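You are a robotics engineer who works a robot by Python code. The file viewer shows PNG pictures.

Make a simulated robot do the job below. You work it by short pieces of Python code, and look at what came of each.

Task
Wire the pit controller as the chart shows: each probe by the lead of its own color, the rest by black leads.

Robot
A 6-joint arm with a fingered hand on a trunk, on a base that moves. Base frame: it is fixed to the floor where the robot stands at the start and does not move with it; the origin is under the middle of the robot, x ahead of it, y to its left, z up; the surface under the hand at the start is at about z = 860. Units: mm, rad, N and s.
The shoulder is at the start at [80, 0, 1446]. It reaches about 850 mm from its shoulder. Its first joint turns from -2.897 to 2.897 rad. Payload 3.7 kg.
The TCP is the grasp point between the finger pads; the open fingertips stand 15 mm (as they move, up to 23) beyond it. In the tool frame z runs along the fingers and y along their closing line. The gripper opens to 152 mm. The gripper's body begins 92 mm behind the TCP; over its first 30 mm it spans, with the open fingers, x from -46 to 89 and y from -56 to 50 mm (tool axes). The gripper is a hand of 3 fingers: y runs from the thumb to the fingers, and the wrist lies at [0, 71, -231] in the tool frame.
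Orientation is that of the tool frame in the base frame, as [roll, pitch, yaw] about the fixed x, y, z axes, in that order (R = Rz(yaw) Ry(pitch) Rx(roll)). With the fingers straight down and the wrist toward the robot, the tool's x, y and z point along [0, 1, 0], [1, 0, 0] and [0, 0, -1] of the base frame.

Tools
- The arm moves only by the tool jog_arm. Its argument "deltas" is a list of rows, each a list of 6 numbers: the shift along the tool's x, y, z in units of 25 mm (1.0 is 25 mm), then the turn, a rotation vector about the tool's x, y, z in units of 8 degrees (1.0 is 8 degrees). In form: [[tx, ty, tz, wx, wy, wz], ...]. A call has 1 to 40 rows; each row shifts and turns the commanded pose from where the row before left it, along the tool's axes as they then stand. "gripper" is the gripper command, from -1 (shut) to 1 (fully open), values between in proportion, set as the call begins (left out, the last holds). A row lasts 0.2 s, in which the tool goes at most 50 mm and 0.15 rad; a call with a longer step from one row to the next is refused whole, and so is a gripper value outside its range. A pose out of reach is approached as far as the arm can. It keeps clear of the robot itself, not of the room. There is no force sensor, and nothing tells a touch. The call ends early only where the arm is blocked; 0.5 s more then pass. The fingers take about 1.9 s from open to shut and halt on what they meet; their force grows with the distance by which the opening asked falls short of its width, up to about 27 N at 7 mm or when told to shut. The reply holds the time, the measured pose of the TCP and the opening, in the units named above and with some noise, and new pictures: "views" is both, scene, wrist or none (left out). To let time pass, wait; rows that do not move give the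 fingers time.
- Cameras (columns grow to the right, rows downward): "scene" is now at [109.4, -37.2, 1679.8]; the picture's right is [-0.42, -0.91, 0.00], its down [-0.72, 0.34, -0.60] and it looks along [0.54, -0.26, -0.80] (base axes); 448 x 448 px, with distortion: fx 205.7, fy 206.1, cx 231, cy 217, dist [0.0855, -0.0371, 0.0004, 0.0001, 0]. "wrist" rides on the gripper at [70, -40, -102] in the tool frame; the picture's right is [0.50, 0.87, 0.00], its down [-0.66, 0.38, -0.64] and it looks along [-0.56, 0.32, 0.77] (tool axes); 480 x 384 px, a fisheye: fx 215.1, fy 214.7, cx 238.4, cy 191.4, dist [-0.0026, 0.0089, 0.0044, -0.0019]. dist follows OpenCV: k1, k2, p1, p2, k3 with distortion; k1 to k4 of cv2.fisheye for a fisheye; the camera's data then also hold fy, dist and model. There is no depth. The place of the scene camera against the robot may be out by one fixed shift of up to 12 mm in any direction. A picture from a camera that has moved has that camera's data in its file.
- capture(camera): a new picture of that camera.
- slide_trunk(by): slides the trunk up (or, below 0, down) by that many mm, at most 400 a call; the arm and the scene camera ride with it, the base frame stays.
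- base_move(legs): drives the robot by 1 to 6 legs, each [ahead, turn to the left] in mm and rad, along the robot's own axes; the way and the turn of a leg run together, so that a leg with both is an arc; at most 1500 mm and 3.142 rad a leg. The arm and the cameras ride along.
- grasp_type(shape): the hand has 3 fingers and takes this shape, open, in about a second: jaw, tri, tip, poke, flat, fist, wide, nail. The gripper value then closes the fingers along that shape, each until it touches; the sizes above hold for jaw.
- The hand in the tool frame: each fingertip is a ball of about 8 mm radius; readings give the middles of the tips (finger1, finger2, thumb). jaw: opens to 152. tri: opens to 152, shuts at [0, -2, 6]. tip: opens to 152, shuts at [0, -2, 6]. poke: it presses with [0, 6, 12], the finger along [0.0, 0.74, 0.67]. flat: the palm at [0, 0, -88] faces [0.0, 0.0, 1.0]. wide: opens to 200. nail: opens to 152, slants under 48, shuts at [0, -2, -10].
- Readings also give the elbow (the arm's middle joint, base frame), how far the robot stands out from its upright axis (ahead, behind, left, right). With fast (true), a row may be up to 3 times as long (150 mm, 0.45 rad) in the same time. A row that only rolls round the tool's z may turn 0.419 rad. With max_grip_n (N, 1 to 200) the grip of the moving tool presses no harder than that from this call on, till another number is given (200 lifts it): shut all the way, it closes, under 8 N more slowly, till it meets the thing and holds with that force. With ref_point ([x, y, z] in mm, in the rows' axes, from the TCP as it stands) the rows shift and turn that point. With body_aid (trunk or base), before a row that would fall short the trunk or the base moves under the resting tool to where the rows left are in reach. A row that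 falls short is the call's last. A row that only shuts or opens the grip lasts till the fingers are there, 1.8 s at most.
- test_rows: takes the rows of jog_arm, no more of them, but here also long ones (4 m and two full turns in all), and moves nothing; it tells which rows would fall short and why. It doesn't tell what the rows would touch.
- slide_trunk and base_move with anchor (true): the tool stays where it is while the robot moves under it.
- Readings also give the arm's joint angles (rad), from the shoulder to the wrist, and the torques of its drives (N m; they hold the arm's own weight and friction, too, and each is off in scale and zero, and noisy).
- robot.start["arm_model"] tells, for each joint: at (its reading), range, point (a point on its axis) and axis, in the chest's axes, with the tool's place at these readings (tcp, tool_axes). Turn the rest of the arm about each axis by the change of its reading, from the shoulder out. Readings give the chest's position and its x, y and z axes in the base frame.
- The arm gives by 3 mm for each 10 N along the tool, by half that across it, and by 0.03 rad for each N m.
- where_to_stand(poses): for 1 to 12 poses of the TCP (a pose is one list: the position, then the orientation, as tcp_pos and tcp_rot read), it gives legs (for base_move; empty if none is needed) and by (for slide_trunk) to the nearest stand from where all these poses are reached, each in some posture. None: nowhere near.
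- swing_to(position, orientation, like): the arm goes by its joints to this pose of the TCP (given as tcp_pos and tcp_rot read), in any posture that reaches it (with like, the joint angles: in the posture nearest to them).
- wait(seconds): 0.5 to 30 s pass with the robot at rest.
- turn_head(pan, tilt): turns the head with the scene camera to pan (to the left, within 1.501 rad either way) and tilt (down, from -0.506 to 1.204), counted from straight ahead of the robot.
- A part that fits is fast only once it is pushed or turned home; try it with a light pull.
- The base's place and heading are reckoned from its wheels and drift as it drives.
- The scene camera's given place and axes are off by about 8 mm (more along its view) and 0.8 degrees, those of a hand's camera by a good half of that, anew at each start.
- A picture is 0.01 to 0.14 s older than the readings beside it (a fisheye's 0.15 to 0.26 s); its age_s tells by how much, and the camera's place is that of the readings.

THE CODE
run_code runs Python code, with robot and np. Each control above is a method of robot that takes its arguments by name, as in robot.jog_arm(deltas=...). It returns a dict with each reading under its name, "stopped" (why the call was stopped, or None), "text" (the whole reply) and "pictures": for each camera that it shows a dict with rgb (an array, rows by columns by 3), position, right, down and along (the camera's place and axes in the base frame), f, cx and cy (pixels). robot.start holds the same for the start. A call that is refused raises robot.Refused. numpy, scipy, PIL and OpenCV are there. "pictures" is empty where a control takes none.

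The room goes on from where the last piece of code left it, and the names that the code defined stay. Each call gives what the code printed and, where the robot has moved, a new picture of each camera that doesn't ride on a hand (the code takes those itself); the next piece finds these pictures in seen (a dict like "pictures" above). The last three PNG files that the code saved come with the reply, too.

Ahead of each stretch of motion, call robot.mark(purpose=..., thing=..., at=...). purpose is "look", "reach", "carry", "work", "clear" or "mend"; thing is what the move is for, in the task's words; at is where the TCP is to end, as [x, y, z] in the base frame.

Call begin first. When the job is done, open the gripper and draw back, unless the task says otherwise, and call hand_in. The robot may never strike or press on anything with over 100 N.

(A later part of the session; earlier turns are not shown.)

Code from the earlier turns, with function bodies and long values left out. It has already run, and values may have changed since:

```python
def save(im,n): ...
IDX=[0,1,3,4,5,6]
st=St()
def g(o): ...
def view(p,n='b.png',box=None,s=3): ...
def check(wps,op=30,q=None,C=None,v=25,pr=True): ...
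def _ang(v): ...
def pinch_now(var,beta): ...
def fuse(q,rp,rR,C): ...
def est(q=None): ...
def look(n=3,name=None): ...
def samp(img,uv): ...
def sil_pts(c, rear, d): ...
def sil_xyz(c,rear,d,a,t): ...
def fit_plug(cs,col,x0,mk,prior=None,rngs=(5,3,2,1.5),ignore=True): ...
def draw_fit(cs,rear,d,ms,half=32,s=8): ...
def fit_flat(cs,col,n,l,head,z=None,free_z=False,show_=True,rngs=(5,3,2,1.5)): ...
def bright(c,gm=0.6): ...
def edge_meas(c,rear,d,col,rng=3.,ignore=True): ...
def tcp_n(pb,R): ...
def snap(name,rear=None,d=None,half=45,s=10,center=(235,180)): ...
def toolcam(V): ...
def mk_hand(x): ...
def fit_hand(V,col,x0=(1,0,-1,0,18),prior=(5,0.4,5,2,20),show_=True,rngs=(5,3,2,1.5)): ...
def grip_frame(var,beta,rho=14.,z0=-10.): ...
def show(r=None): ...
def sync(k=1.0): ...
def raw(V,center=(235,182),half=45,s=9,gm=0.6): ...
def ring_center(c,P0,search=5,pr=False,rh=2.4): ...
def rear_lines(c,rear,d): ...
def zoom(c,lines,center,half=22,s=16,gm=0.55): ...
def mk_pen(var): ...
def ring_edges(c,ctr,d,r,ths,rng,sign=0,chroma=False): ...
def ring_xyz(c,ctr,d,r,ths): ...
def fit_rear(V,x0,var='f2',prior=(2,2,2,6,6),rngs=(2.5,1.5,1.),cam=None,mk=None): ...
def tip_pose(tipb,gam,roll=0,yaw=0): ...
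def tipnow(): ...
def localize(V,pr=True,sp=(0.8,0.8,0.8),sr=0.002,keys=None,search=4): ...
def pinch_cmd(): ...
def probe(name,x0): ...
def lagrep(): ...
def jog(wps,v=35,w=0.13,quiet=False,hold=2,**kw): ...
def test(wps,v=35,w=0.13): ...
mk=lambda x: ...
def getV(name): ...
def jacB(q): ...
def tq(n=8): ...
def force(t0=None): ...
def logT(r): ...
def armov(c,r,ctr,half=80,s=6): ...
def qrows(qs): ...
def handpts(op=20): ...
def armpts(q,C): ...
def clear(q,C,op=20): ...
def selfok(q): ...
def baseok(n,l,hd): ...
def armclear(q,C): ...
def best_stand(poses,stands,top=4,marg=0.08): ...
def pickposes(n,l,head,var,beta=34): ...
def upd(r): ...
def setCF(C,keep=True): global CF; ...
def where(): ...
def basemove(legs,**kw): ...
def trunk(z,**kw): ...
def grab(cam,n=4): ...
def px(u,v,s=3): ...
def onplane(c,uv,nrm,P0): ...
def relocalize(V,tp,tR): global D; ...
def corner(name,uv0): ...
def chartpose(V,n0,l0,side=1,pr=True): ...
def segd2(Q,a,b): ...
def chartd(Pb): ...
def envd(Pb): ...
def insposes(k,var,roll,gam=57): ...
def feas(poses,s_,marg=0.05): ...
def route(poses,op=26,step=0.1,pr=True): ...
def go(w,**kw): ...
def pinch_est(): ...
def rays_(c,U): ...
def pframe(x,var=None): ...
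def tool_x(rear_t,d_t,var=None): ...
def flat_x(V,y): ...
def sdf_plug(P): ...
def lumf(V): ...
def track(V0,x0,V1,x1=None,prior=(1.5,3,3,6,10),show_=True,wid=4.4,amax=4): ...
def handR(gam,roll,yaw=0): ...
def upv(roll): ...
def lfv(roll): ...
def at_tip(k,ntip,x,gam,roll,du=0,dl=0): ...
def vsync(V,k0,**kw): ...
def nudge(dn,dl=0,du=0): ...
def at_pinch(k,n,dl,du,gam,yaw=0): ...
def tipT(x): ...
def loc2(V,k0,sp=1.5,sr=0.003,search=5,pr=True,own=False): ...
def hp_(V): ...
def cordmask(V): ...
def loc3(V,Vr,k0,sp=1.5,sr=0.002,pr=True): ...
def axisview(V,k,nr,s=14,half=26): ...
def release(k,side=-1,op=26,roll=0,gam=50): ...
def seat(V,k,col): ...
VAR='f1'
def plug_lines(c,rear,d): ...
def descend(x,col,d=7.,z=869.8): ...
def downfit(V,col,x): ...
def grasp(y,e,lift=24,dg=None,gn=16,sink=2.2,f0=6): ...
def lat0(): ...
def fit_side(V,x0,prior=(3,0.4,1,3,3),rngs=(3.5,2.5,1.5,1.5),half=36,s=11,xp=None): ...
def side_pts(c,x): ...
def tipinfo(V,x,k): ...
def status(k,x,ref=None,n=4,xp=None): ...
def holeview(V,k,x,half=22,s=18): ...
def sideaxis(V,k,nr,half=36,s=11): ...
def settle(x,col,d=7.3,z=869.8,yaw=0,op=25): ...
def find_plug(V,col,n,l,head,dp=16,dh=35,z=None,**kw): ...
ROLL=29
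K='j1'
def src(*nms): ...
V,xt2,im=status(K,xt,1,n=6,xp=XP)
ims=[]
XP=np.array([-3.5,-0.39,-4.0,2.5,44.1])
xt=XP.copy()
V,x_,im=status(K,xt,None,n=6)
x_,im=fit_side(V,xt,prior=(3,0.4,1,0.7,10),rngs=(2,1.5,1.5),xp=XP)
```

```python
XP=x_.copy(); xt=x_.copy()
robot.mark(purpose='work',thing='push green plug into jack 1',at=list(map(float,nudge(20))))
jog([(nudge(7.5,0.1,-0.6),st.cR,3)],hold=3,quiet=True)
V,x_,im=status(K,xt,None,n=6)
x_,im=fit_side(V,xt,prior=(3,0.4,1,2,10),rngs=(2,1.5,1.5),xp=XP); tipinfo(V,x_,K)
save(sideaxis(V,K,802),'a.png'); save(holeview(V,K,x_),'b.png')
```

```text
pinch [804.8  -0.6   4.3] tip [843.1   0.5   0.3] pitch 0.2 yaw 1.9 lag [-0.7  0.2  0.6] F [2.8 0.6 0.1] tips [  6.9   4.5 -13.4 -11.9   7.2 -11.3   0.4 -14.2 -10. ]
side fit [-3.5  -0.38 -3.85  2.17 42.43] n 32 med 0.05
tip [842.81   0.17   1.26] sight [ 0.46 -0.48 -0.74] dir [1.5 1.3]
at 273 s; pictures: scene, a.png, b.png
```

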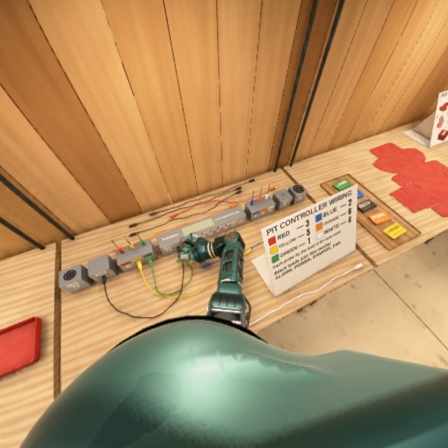

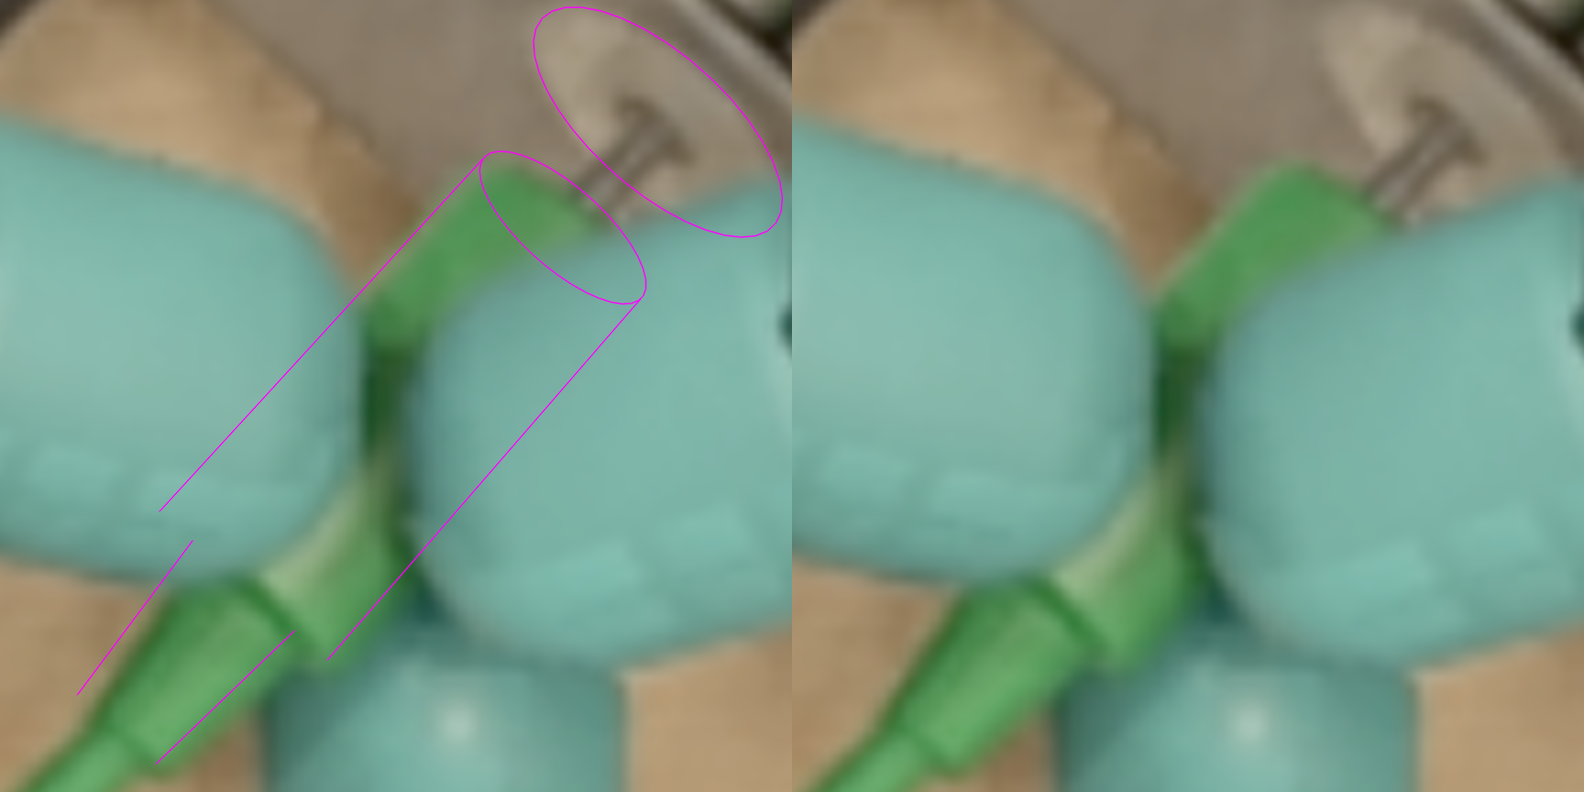

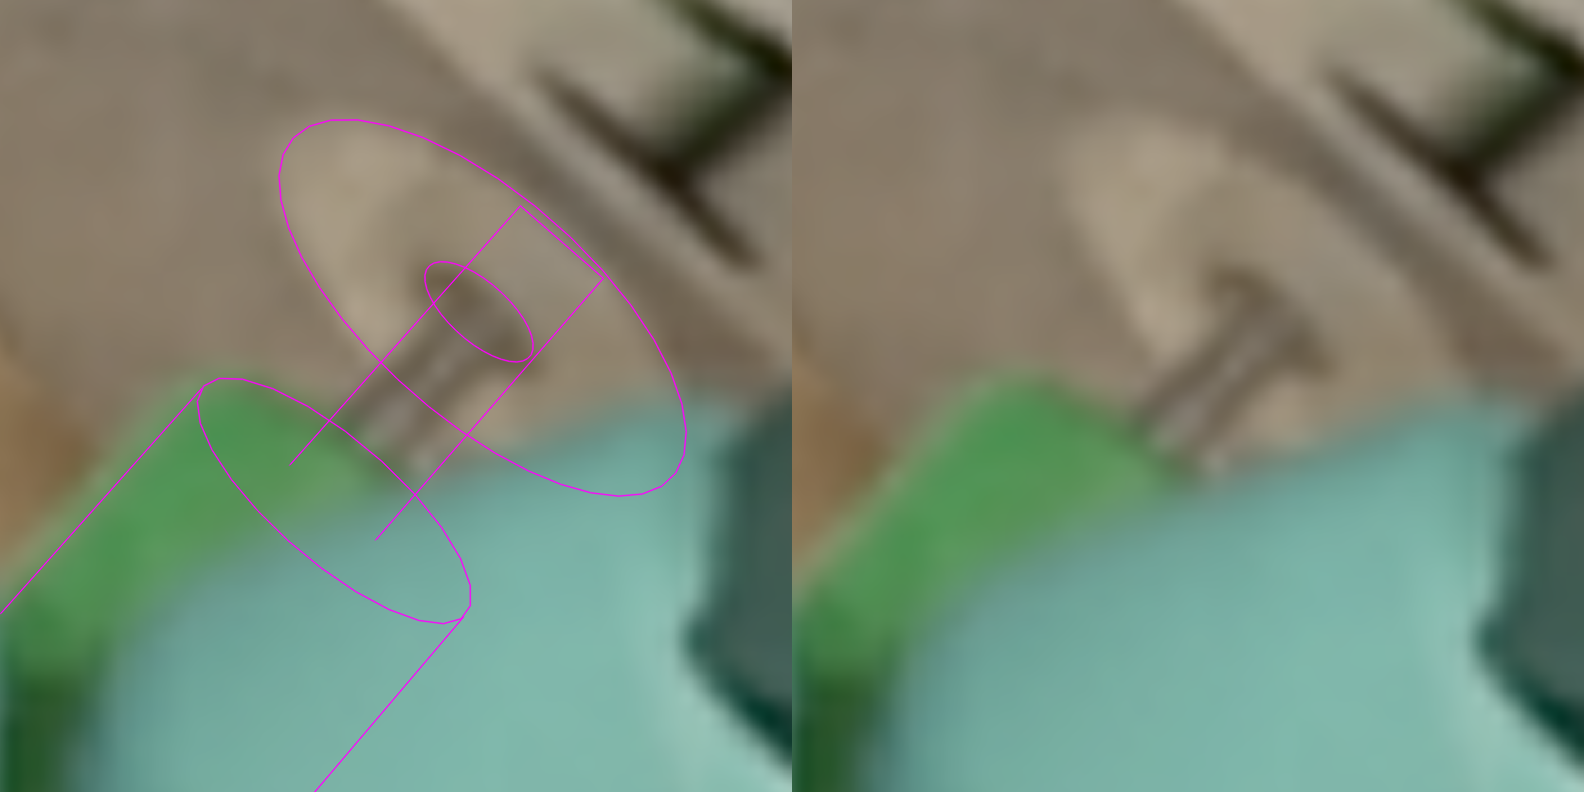

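```python
w=[at_pinch(K,810.5,0.2,3.3,54,yaw=1.5)+(3,)]
check(w,op=10); jog(w,w=0.06,hold=3,quiet=True)
V,x_,im=status(K,x_,None,n=6)
x_,im=fit_side(V,x_+[0,0,0,0,10],prior=(3,0.4,1,2,10),rngs=(3,2,1.5,1.5),xp=XP+[0,0,0,0,10]); tipinfo(V,x_,K)
save(sideaxis(V,K,806.5),'a.png'); view(V,'b.png',s=2)
```

```text
ik err 0.0001 margins [2.33 1.41 0.98 1.65 0.43 2.78] maxstep 0.07 qend [ 0.53  0.26  0.    1.03  1.21 -1.51  0.15] {'table': 8, 'wall': 267, 'boxes': 0, 'probes': 135, 'chart': 62, 'plugs': 4}
  pinch [808.1  -0.    3. ] tip [846.1   0.2   6.8] pitch 11.4 yaw 0.7 lag [-2.4 -0.2 -0.3] F [ 3.9 -0.8  0.6] tips [  1.9   0.6 -18.1 -11.7   6.3  -9.1   0.3 -13.9  -9.1]
side fit [-3.51 -0.21 -4.49  2.62 49.06] n 29 med 0.09
tip [846.31   0.69   1.7 ] sight [ 0.57 -0.48 -0.67] dir [1.1 4.8]
at 275 s; pictures: scene, a.png, b.png
```

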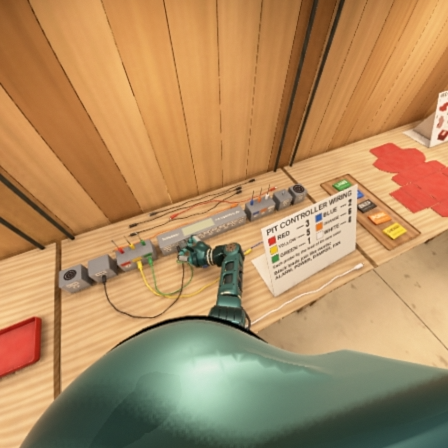

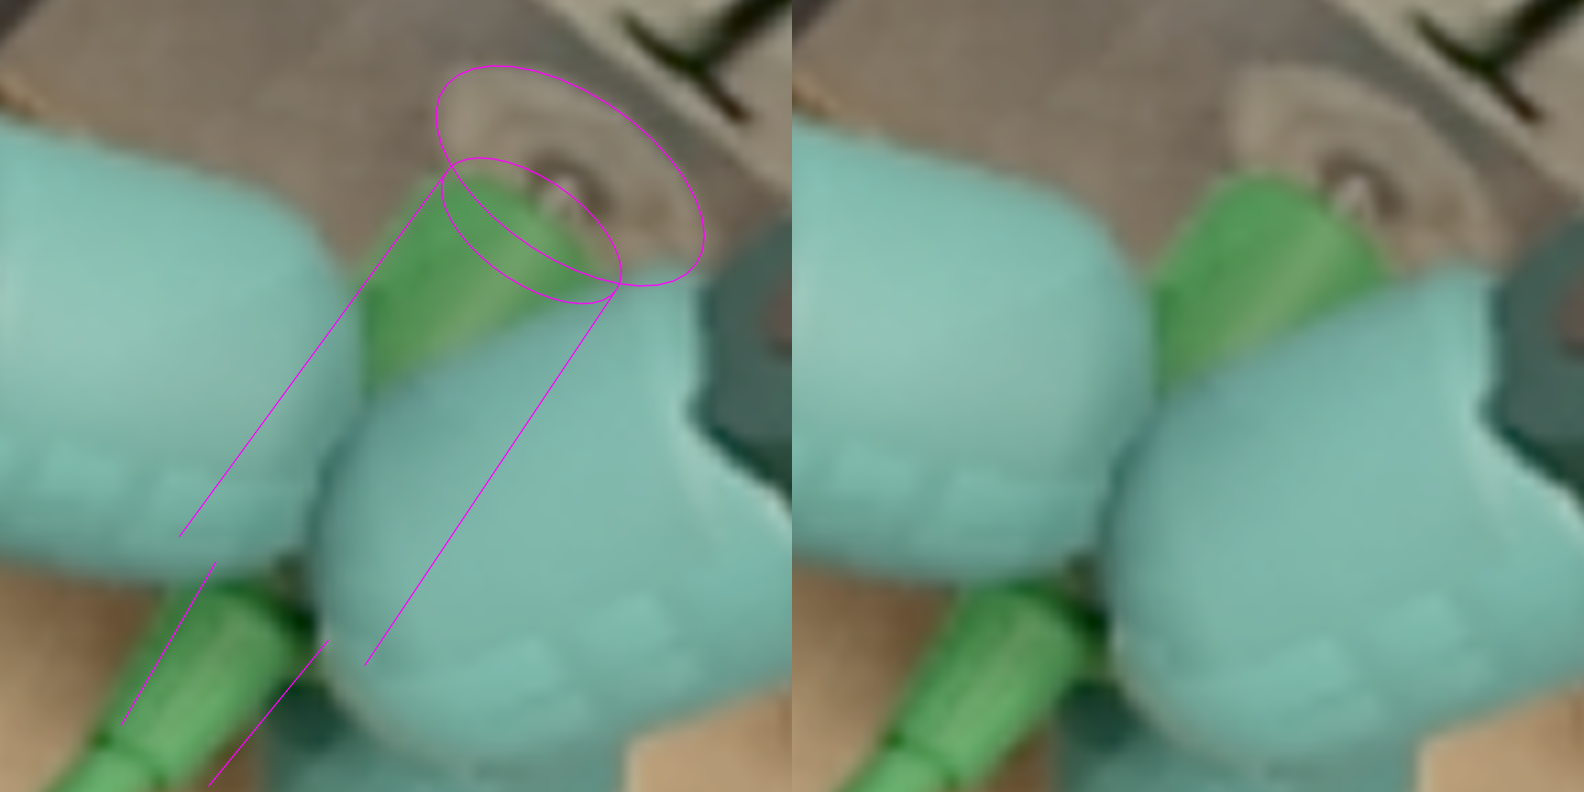

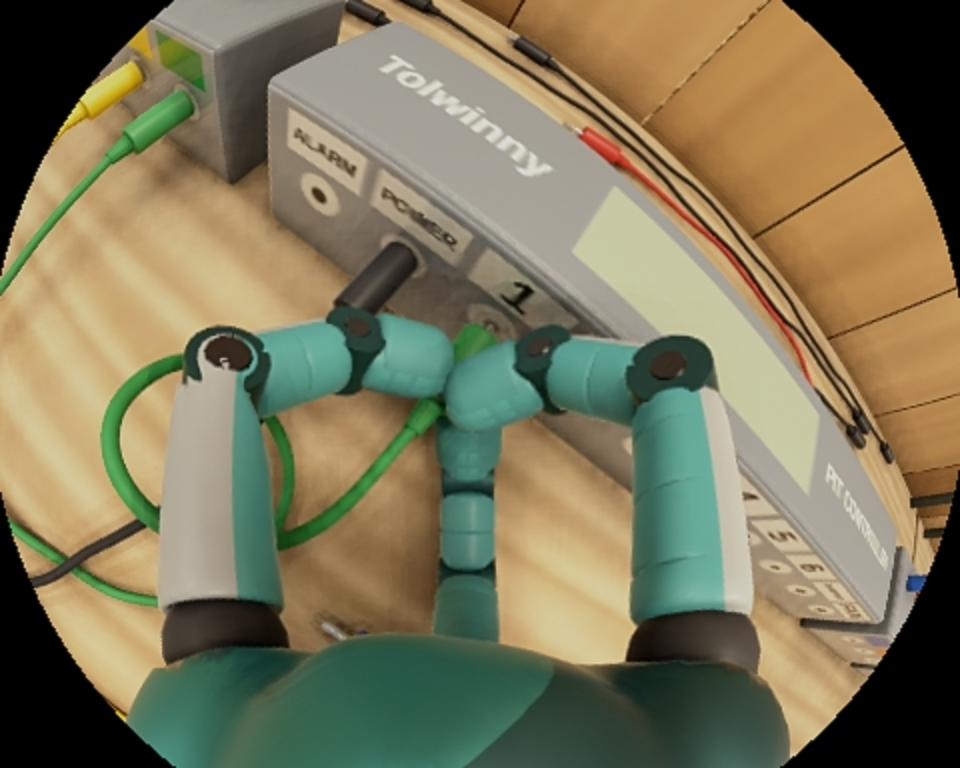

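```python
w=[at_pinch(K,817,-0.2,3.6,57,yaw=1.5)+(2.5,)]
jog(w,w=0.06,hold=3,quiet=True,gripper=-1,max_grip_n=24)
V,x_,im=status(K,x_,None,n=6)
save(sideaxis(V,K,811),'a.png')
```

```text
pinch [811.2   0.1   2.7] tip [849.4   0.8   3. ] pitch 7.1 yaw 1.2 lag [-5.8  0.3 -1. ] F [9.1 0.  1.3] tips [ -1.8  -0.6 -21.5 -14.2   7.5  -8.5   0.  -14.2  -7.8]
at 276 s; pictures: scene, a.png
```

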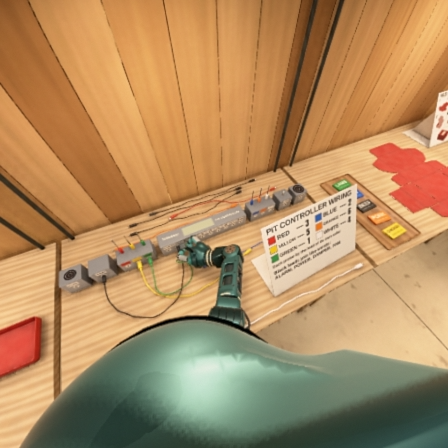

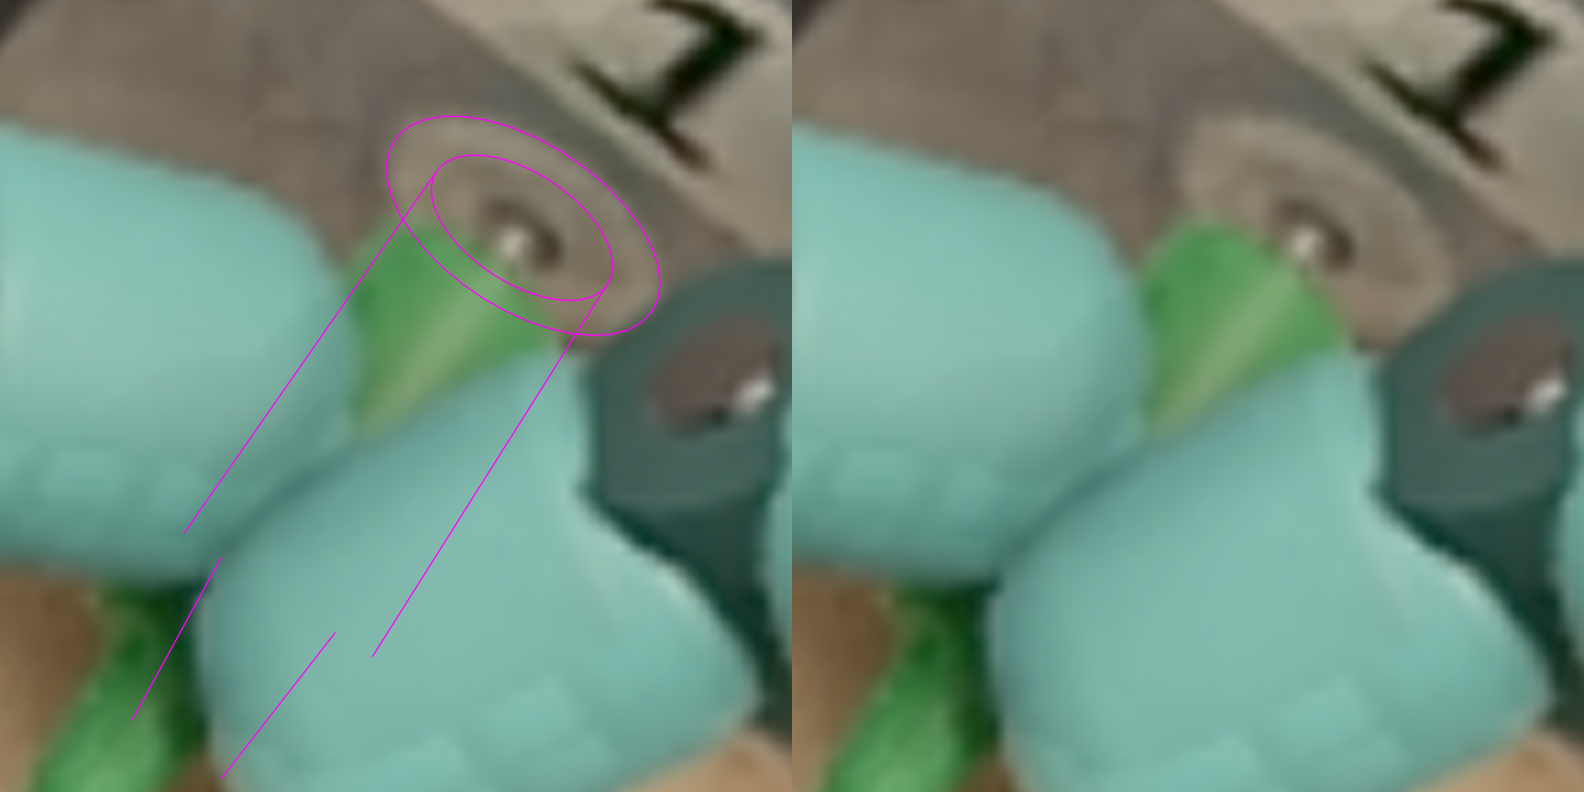

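```python
w=[at_pinch(K,818,-0.6,6.6,57,yaw=1.5)+(2.0,)]
jog(w,w=0.06,hold=3,quiet=True)
V,x_,im=status(K,x_,None,n=6)
save(sideaxis(V,K,811),'a.png')
```

```text
pinch [812.1   0.1   3.4] tip [850.3   0.9   3.5] pitch 6.9 yaw 1.2 lag [-5.9  0.7 -3.4] F [ 7.  -1.2  3.9] tips [ -3.2  -1.2 -19.9 -12.8   6.8  -8.2   0.  -14.2  -7.8]
at 278 s; pictures: scene, a.png
```

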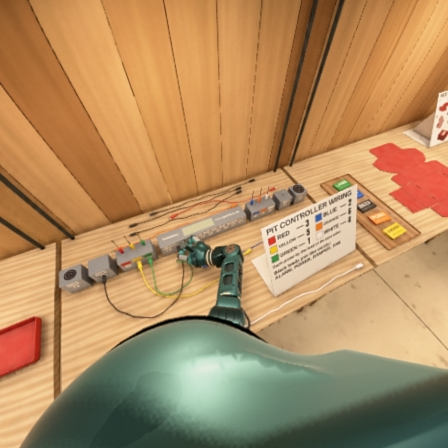

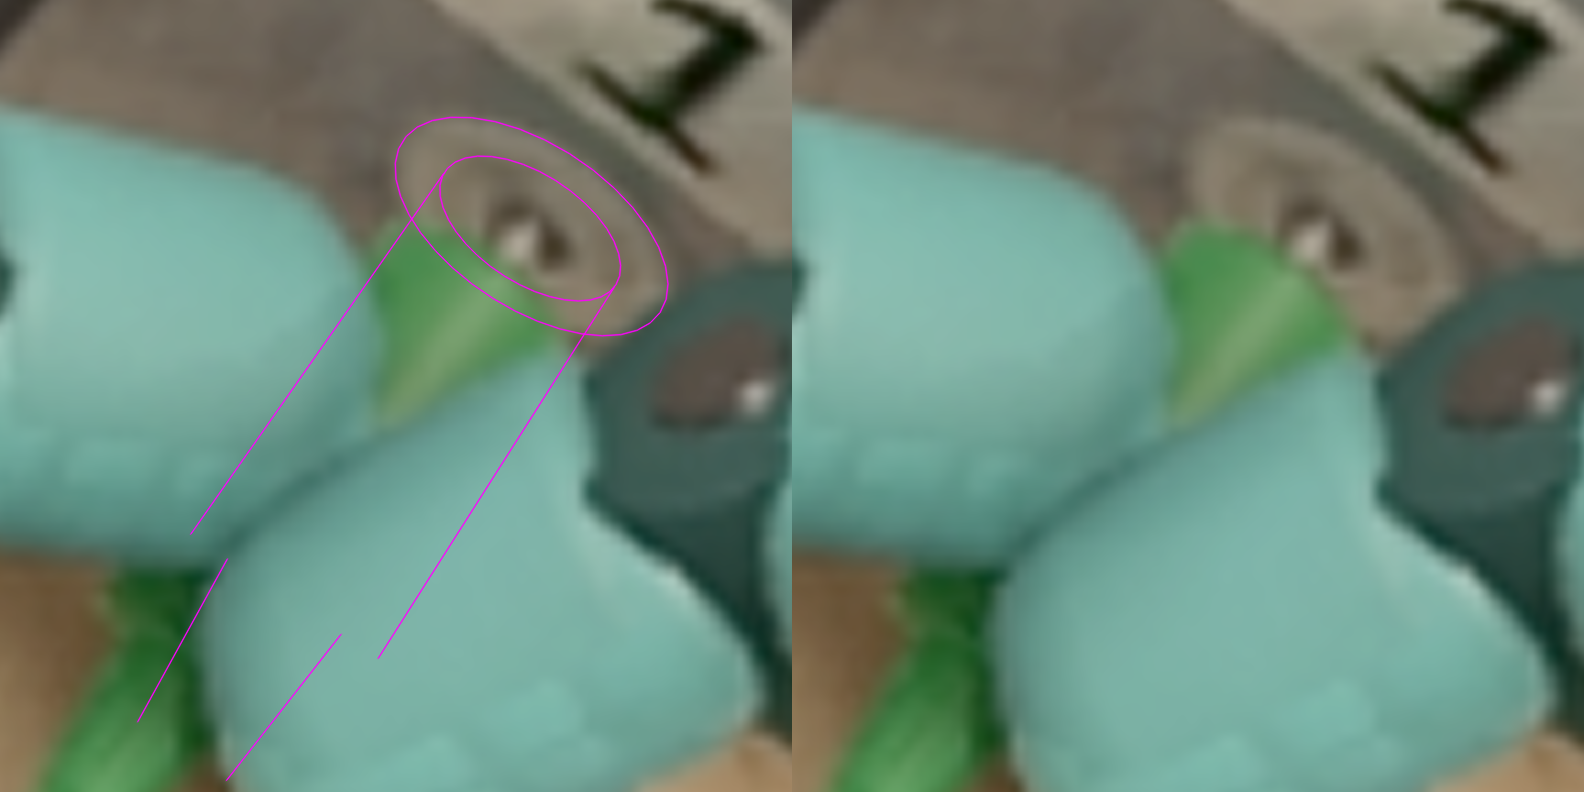

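```python
w=[at_pinch(K,822,-0.6,6.0,58.5,yaw=1.5)+(2.0,)]
jog(w,w=0.06,hold=3,quiet=True)
V,x_,im=status(K,x_,None,n=6)
save(sideaxis(V,K,811),'a.png')
```

```text
pinch [815.1  -0.1   3.9] tip [853.4   0.5   5.1] pitch 8.5 yaw 0.9 lag [-6.8  0.5 -2.3] F [12.   0.   0.4] tips [ -5.2  -3.  -23.1 -12.3   6.4  -8.5   0.3 -14.4  -6.4]
at 279 s; pictures: scene, a.png
```

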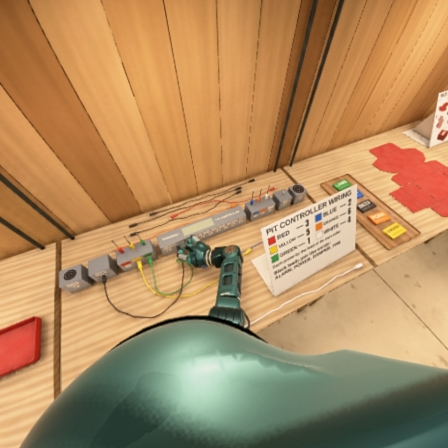

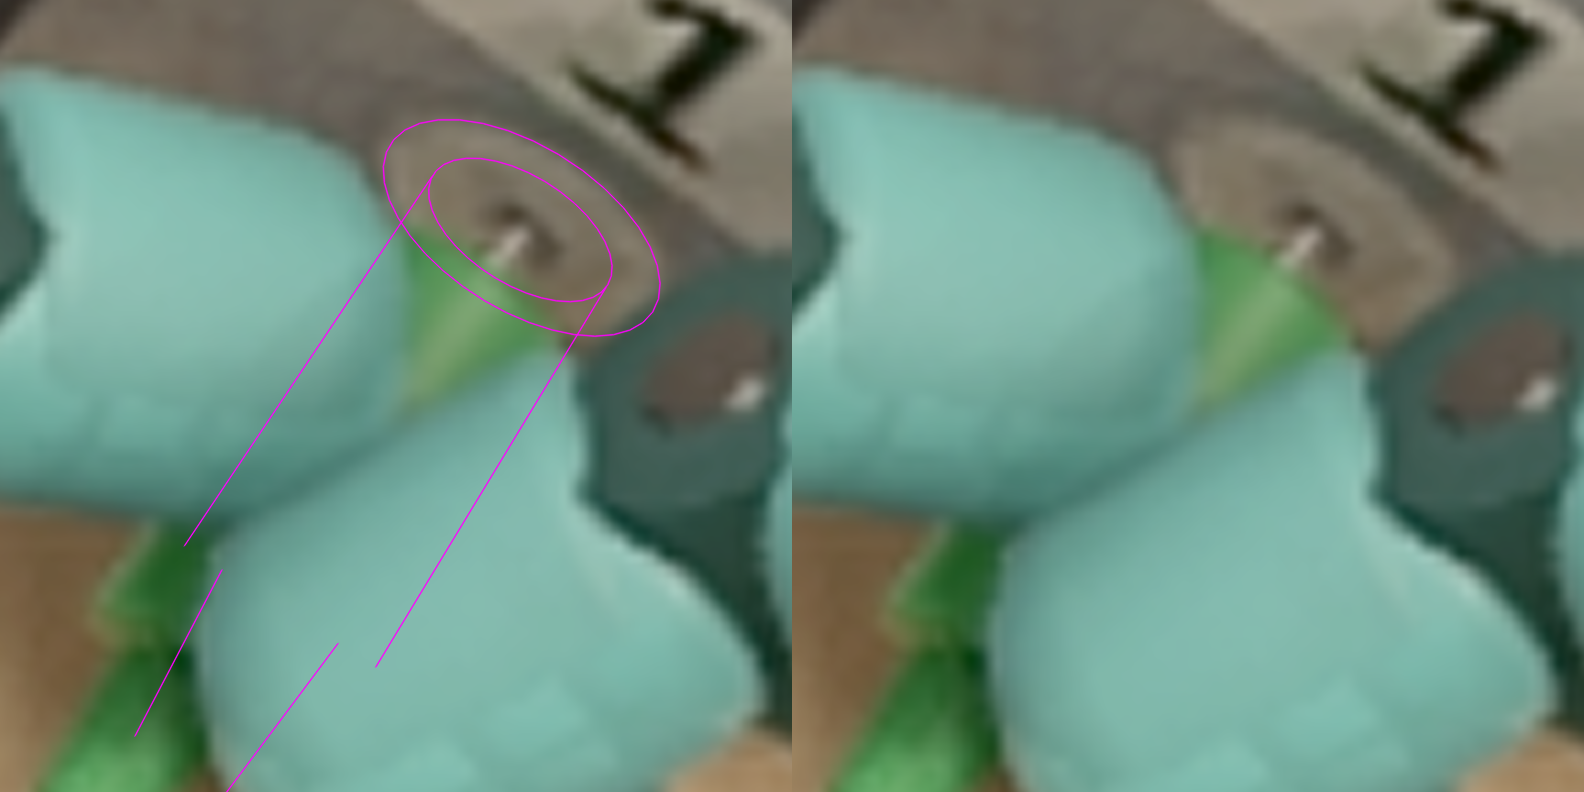

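```python
import linecache
ks=[k for k in linecache.cache if not k.endswith('.py')]
print(len(ks),ks[:3],ks[-3:])
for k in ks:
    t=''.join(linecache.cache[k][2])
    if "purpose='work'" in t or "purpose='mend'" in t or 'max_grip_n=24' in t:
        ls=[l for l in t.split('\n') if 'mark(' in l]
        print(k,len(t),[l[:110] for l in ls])
```

```text
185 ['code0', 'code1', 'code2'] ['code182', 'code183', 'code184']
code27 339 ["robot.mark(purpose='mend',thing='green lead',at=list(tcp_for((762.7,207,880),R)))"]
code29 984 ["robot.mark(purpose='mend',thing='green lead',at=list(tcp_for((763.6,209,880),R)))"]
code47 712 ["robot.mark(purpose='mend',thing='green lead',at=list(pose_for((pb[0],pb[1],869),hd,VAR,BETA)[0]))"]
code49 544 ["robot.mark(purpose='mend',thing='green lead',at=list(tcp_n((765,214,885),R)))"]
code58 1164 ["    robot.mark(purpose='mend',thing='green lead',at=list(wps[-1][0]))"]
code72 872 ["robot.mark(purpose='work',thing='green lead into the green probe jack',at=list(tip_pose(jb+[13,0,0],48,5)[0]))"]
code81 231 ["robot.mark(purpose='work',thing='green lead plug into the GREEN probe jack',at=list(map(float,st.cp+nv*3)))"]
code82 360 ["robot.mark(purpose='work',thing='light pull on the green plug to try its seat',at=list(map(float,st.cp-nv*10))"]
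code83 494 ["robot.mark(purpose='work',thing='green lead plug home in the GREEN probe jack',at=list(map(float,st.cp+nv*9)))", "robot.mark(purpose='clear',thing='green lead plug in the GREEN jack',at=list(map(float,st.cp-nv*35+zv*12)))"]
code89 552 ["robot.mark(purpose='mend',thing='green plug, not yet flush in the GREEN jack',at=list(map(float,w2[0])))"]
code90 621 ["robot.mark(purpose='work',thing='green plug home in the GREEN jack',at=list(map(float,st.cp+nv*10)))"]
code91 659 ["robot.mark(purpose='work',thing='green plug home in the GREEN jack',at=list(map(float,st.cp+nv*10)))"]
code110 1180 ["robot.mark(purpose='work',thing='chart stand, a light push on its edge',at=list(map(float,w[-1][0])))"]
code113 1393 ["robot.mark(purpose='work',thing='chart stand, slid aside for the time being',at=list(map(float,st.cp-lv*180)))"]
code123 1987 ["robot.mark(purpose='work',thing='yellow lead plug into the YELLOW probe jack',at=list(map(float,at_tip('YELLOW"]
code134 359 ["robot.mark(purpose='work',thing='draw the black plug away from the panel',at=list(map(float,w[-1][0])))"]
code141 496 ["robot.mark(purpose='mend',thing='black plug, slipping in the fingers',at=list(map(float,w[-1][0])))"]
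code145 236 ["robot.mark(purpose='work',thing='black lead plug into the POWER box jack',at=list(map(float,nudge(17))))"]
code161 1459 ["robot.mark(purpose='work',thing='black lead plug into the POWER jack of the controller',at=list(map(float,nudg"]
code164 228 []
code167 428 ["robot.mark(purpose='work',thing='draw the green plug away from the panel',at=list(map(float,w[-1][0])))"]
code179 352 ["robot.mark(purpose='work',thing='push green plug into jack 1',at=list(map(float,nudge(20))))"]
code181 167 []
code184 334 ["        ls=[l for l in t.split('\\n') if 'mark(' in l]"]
at 279 s; pictures: none, as the robot has not moved
```

```python
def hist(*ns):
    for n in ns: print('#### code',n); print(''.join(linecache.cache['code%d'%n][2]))
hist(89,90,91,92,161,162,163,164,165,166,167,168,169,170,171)
```

```text
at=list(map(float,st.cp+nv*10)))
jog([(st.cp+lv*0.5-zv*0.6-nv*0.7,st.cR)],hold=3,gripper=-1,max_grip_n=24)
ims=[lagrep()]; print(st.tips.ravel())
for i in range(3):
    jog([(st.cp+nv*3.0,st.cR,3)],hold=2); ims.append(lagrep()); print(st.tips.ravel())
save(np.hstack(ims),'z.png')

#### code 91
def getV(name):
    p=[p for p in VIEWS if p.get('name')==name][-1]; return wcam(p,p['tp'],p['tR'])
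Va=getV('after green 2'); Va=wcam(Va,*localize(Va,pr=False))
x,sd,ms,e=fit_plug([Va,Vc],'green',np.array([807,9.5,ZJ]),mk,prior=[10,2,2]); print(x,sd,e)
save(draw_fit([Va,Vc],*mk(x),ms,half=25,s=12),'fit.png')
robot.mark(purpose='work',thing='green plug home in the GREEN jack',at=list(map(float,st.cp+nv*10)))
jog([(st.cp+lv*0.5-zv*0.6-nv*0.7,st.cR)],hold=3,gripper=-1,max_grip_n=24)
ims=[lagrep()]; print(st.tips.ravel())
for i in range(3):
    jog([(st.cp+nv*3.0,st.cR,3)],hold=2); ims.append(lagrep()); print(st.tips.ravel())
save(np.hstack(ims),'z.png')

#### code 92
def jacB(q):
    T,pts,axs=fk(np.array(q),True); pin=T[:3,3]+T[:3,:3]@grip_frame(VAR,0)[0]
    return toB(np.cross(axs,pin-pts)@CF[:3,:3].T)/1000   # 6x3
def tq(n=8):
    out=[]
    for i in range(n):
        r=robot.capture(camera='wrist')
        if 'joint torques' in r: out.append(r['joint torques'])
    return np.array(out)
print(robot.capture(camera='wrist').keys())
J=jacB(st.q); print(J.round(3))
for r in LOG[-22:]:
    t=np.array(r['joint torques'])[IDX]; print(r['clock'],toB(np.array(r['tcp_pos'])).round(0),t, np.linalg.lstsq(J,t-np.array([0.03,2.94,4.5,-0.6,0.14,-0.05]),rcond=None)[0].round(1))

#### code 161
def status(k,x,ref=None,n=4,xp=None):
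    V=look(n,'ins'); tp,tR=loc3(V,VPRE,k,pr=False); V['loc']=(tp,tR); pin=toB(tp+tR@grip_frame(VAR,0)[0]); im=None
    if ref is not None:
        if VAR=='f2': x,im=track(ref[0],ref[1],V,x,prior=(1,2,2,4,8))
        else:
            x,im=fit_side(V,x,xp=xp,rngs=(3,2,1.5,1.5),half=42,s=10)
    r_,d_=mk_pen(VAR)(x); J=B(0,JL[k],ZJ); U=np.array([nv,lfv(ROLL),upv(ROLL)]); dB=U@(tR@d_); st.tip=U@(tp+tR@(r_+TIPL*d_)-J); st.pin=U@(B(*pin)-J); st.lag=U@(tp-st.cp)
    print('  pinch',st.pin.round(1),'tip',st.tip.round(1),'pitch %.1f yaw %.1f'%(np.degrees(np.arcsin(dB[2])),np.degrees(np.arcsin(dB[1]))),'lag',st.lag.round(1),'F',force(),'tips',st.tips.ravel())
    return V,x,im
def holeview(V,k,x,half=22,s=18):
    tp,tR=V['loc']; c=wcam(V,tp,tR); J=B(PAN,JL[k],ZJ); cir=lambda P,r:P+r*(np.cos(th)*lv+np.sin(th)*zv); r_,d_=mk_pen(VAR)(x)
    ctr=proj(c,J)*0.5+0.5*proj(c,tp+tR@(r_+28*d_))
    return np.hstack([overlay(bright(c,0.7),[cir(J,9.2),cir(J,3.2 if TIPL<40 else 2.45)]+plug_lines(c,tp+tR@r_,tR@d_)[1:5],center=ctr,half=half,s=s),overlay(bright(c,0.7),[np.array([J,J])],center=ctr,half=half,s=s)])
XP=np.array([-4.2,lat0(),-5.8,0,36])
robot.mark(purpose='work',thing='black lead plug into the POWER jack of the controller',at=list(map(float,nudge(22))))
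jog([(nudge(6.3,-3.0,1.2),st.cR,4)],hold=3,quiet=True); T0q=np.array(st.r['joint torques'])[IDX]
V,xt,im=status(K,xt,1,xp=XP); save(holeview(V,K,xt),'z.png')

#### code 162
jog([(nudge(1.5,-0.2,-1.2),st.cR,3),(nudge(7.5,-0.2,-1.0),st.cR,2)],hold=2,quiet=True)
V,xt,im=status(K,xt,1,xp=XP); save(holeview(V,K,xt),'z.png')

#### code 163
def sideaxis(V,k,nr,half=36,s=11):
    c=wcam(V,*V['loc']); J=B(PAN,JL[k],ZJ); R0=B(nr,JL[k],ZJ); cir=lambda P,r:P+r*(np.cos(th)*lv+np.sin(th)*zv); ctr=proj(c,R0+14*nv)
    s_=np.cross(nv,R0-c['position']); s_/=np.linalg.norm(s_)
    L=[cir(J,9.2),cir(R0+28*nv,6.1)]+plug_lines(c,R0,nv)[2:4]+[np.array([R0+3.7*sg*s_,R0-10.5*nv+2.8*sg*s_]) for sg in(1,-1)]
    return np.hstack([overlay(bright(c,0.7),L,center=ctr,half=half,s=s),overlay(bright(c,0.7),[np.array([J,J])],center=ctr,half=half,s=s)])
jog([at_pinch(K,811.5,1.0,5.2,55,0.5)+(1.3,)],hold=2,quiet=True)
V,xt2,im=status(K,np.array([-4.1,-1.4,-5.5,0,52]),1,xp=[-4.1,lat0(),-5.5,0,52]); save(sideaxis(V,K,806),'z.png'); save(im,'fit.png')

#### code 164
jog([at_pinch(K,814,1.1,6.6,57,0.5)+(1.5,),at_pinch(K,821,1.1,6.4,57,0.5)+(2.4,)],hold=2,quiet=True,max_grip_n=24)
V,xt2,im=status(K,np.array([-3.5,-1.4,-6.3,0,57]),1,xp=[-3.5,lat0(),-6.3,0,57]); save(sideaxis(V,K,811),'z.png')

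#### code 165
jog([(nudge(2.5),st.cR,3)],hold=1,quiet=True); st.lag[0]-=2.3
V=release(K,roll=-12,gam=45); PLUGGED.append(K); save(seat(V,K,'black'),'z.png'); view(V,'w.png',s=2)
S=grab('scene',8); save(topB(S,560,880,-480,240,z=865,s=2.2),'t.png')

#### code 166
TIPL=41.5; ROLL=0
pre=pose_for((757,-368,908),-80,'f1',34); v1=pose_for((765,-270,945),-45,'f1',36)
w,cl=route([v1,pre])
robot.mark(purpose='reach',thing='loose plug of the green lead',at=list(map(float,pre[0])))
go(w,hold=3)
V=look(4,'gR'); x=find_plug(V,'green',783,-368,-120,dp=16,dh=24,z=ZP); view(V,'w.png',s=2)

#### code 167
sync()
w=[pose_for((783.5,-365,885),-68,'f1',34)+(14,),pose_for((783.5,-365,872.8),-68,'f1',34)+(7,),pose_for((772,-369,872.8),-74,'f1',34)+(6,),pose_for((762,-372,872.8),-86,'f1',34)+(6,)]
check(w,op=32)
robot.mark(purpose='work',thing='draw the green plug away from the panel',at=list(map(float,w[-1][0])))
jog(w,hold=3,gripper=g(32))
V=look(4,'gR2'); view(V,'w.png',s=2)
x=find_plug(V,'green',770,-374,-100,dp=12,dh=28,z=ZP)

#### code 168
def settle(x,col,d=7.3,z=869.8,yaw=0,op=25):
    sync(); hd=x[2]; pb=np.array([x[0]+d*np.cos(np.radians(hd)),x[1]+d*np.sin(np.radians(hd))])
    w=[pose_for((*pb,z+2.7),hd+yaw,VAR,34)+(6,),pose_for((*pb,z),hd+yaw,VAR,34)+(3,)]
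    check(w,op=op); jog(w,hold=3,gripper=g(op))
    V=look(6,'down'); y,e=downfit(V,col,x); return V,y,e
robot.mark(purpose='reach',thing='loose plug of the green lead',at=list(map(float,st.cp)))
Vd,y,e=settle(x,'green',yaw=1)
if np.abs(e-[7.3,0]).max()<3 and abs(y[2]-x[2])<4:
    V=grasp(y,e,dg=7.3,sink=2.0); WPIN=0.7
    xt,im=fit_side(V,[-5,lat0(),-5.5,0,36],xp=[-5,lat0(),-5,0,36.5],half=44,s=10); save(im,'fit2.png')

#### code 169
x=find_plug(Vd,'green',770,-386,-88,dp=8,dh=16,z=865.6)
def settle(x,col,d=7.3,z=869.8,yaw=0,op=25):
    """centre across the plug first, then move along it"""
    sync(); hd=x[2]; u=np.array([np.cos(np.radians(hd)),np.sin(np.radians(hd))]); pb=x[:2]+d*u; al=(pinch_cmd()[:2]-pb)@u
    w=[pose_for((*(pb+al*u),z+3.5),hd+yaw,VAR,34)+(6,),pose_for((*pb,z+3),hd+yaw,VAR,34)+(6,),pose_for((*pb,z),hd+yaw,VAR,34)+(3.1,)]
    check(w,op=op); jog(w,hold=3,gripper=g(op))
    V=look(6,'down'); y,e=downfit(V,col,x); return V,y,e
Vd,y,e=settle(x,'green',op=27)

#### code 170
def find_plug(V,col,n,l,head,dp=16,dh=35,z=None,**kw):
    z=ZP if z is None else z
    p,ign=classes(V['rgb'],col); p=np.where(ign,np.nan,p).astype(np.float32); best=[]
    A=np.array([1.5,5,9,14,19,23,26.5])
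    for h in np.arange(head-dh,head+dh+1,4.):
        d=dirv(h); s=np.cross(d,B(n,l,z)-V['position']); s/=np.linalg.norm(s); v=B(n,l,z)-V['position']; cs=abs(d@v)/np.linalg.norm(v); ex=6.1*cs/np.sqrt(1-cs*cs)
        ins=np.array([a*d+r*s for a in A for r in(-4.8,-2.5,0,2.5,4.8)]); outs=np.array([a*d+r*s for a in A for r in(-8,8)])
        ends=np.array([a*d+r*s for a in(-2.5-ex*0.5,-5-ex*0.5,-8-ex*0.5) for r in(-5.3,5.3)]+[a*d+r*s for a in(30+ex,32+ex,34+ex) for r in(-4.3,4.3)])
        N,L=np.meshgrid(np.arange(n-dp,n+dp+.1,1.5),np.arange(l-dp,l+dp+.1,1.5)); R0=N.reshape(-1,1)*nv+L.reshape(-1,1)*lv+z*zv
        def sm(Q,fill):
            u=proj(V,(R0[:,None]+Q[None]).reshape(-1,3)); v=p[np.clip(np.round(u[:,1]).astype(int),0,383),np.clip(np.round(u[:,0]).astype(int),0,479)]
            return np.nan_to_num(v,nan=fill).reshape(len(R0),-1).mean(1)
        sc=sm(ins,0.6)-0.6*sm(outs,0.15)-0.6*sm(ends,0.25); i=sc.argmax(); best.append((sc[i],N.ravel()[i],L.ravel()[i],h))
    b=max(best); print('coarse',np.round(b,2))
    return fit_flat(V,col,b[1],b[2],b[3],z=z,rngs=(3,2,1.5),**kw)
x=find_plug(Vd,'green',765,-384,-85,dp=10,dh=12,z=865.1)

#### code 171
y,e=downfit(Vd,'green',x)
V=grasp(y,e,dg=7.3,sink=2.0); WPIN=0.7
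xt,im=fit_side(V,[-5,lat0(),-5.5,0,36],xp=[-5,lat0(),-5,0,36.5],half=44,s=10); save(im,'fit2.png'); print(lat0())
at 279 s; pictures: none, as the robot has not moved
```

```python
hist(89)
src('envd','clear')
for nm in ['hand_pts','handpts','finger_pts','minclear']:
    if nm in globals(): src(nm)
view(V,'b.png',s=2)
```

```text
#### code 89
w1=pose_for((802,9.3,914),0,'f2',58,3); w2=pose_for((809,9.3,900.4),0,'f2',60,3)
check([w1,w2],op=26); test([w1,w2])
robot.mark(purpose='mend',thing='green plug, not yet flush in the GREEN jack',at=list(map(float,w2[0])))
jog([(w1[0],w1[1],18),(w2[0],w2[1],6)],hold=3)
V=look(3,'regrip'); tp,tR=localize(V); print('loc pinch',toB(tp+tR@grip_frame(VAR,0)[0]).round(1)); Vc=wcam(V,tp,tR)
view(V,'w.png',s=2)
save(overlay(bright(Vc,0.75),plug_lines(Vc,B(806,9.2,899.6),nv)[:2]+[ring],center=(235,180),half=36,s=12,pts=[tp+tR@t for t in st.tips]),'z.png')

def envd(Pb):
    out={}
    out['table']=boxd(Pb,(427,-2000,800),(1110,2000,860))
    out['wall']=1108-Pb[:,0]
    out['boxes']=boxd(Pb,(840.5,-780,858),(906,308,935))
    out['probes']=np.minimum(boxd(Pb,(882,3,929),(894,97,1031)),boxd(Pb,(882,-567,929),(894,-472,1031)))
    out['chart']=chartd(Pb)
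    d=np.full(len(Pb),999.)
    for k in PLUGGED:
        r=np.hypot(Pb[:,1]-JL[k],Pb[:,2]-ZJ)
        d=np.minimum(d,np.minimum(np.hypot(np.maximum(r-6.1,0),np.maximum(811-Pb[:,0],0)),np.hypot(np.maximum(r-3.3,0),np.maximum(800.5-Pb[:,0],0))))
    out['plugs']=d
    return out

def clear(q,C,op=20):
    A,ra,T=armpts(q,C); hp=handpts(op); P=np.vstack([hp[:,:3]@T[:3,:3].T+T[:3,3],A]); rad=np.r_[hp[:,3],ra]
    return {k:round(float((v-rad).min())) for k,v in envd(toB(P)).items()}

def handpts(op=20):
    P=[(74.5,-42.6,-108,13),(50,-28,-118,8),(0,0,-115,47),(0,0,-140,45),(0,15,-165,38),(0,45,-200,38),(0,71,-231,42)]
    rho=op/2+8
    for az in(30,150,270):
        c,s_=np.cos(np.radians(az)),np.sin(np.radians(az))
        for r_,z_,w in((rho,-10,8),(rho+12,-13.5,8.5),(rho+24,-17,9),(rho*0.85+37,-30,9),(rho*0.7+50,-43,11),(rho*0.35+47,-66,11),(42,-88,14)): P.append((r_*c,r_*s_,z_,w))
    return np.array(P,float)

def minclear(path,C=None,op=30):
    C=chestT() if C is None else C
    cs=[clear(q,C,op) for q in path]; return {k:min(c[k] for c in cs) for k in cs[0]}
at 279 s; pictures: b.png
```

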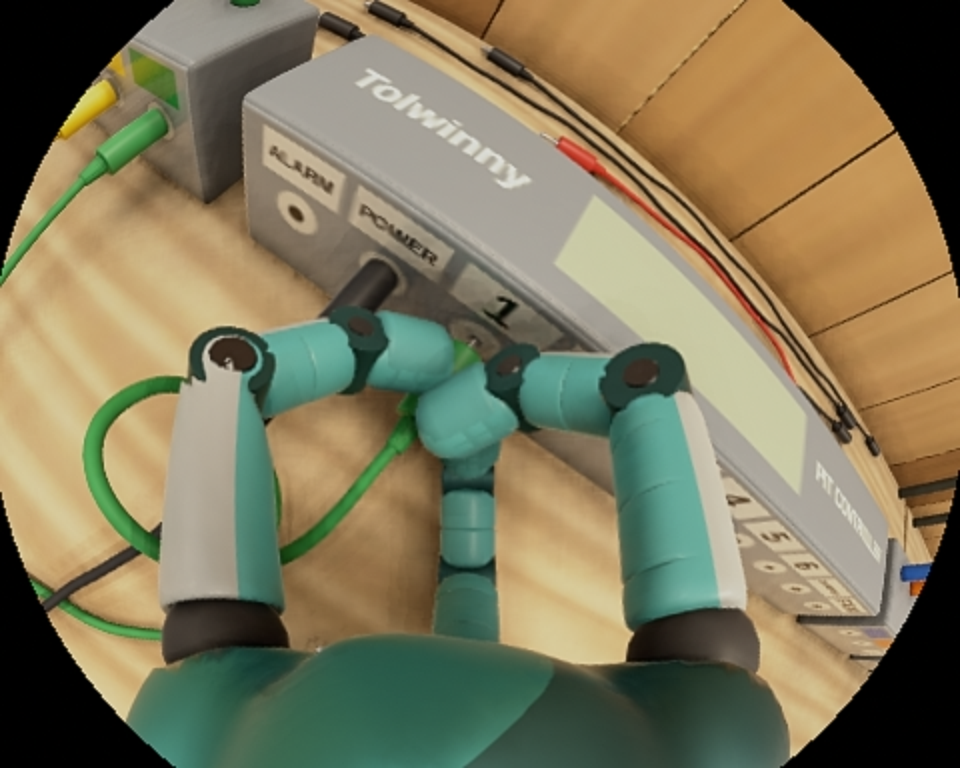

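```python
lag=st.lag.copy()
w2=at_pinch(K,801.0,0.0,0.8,58)
robot.mark(purpose='mend',thing='green plug, not yet flush in jack 1',at=list(map(float,w2[0])))
p1=nudge(lag[0]-0.5,lag[1],lag[2])
w=[(p1,st.cR,7),at_pinch(K,812,0,3.5,58)+(3,),at_pinch(K,803,0,1.5,58)+(5,),w2+(3,)]
check(w,op=23)
jog(w[:1],hold=0,quiet=True)
jog([(st.cp,st.cR)]+w[1:],hold=3,gripper=g(23),quiet=True)
V,x_,im=status(K,x_,None,n=6)
save(sideaxis(V,K,805),'a.png'); view(V,'b.png',s=2)
```

```text
ik err 0.0000 margins [2.31 1.37 0.96 1.6  0.51 2.93] maxstep 0.03 qend [ 0.55  0.22  0.    1.03  1.25 -1.5   0.05] {'table': -1, 'wall': 264, 'boxes': 0, 'probes': 129, 'chart': 64, 'plugs': 2}
  pinch [801.3   0.1   1.2] tip [839.5   1.7   2.9] pitch 9.3 yaw 2.4 lag [0.3 0.1 0.5] F [-2.2  0.1  0.5] tips [ 18.3   9.6  -9.3 -17.1  10.   -9.4  -0.2 -20.4 -10.4]
at 284 s; pictures: scene, a.png, b.png
```

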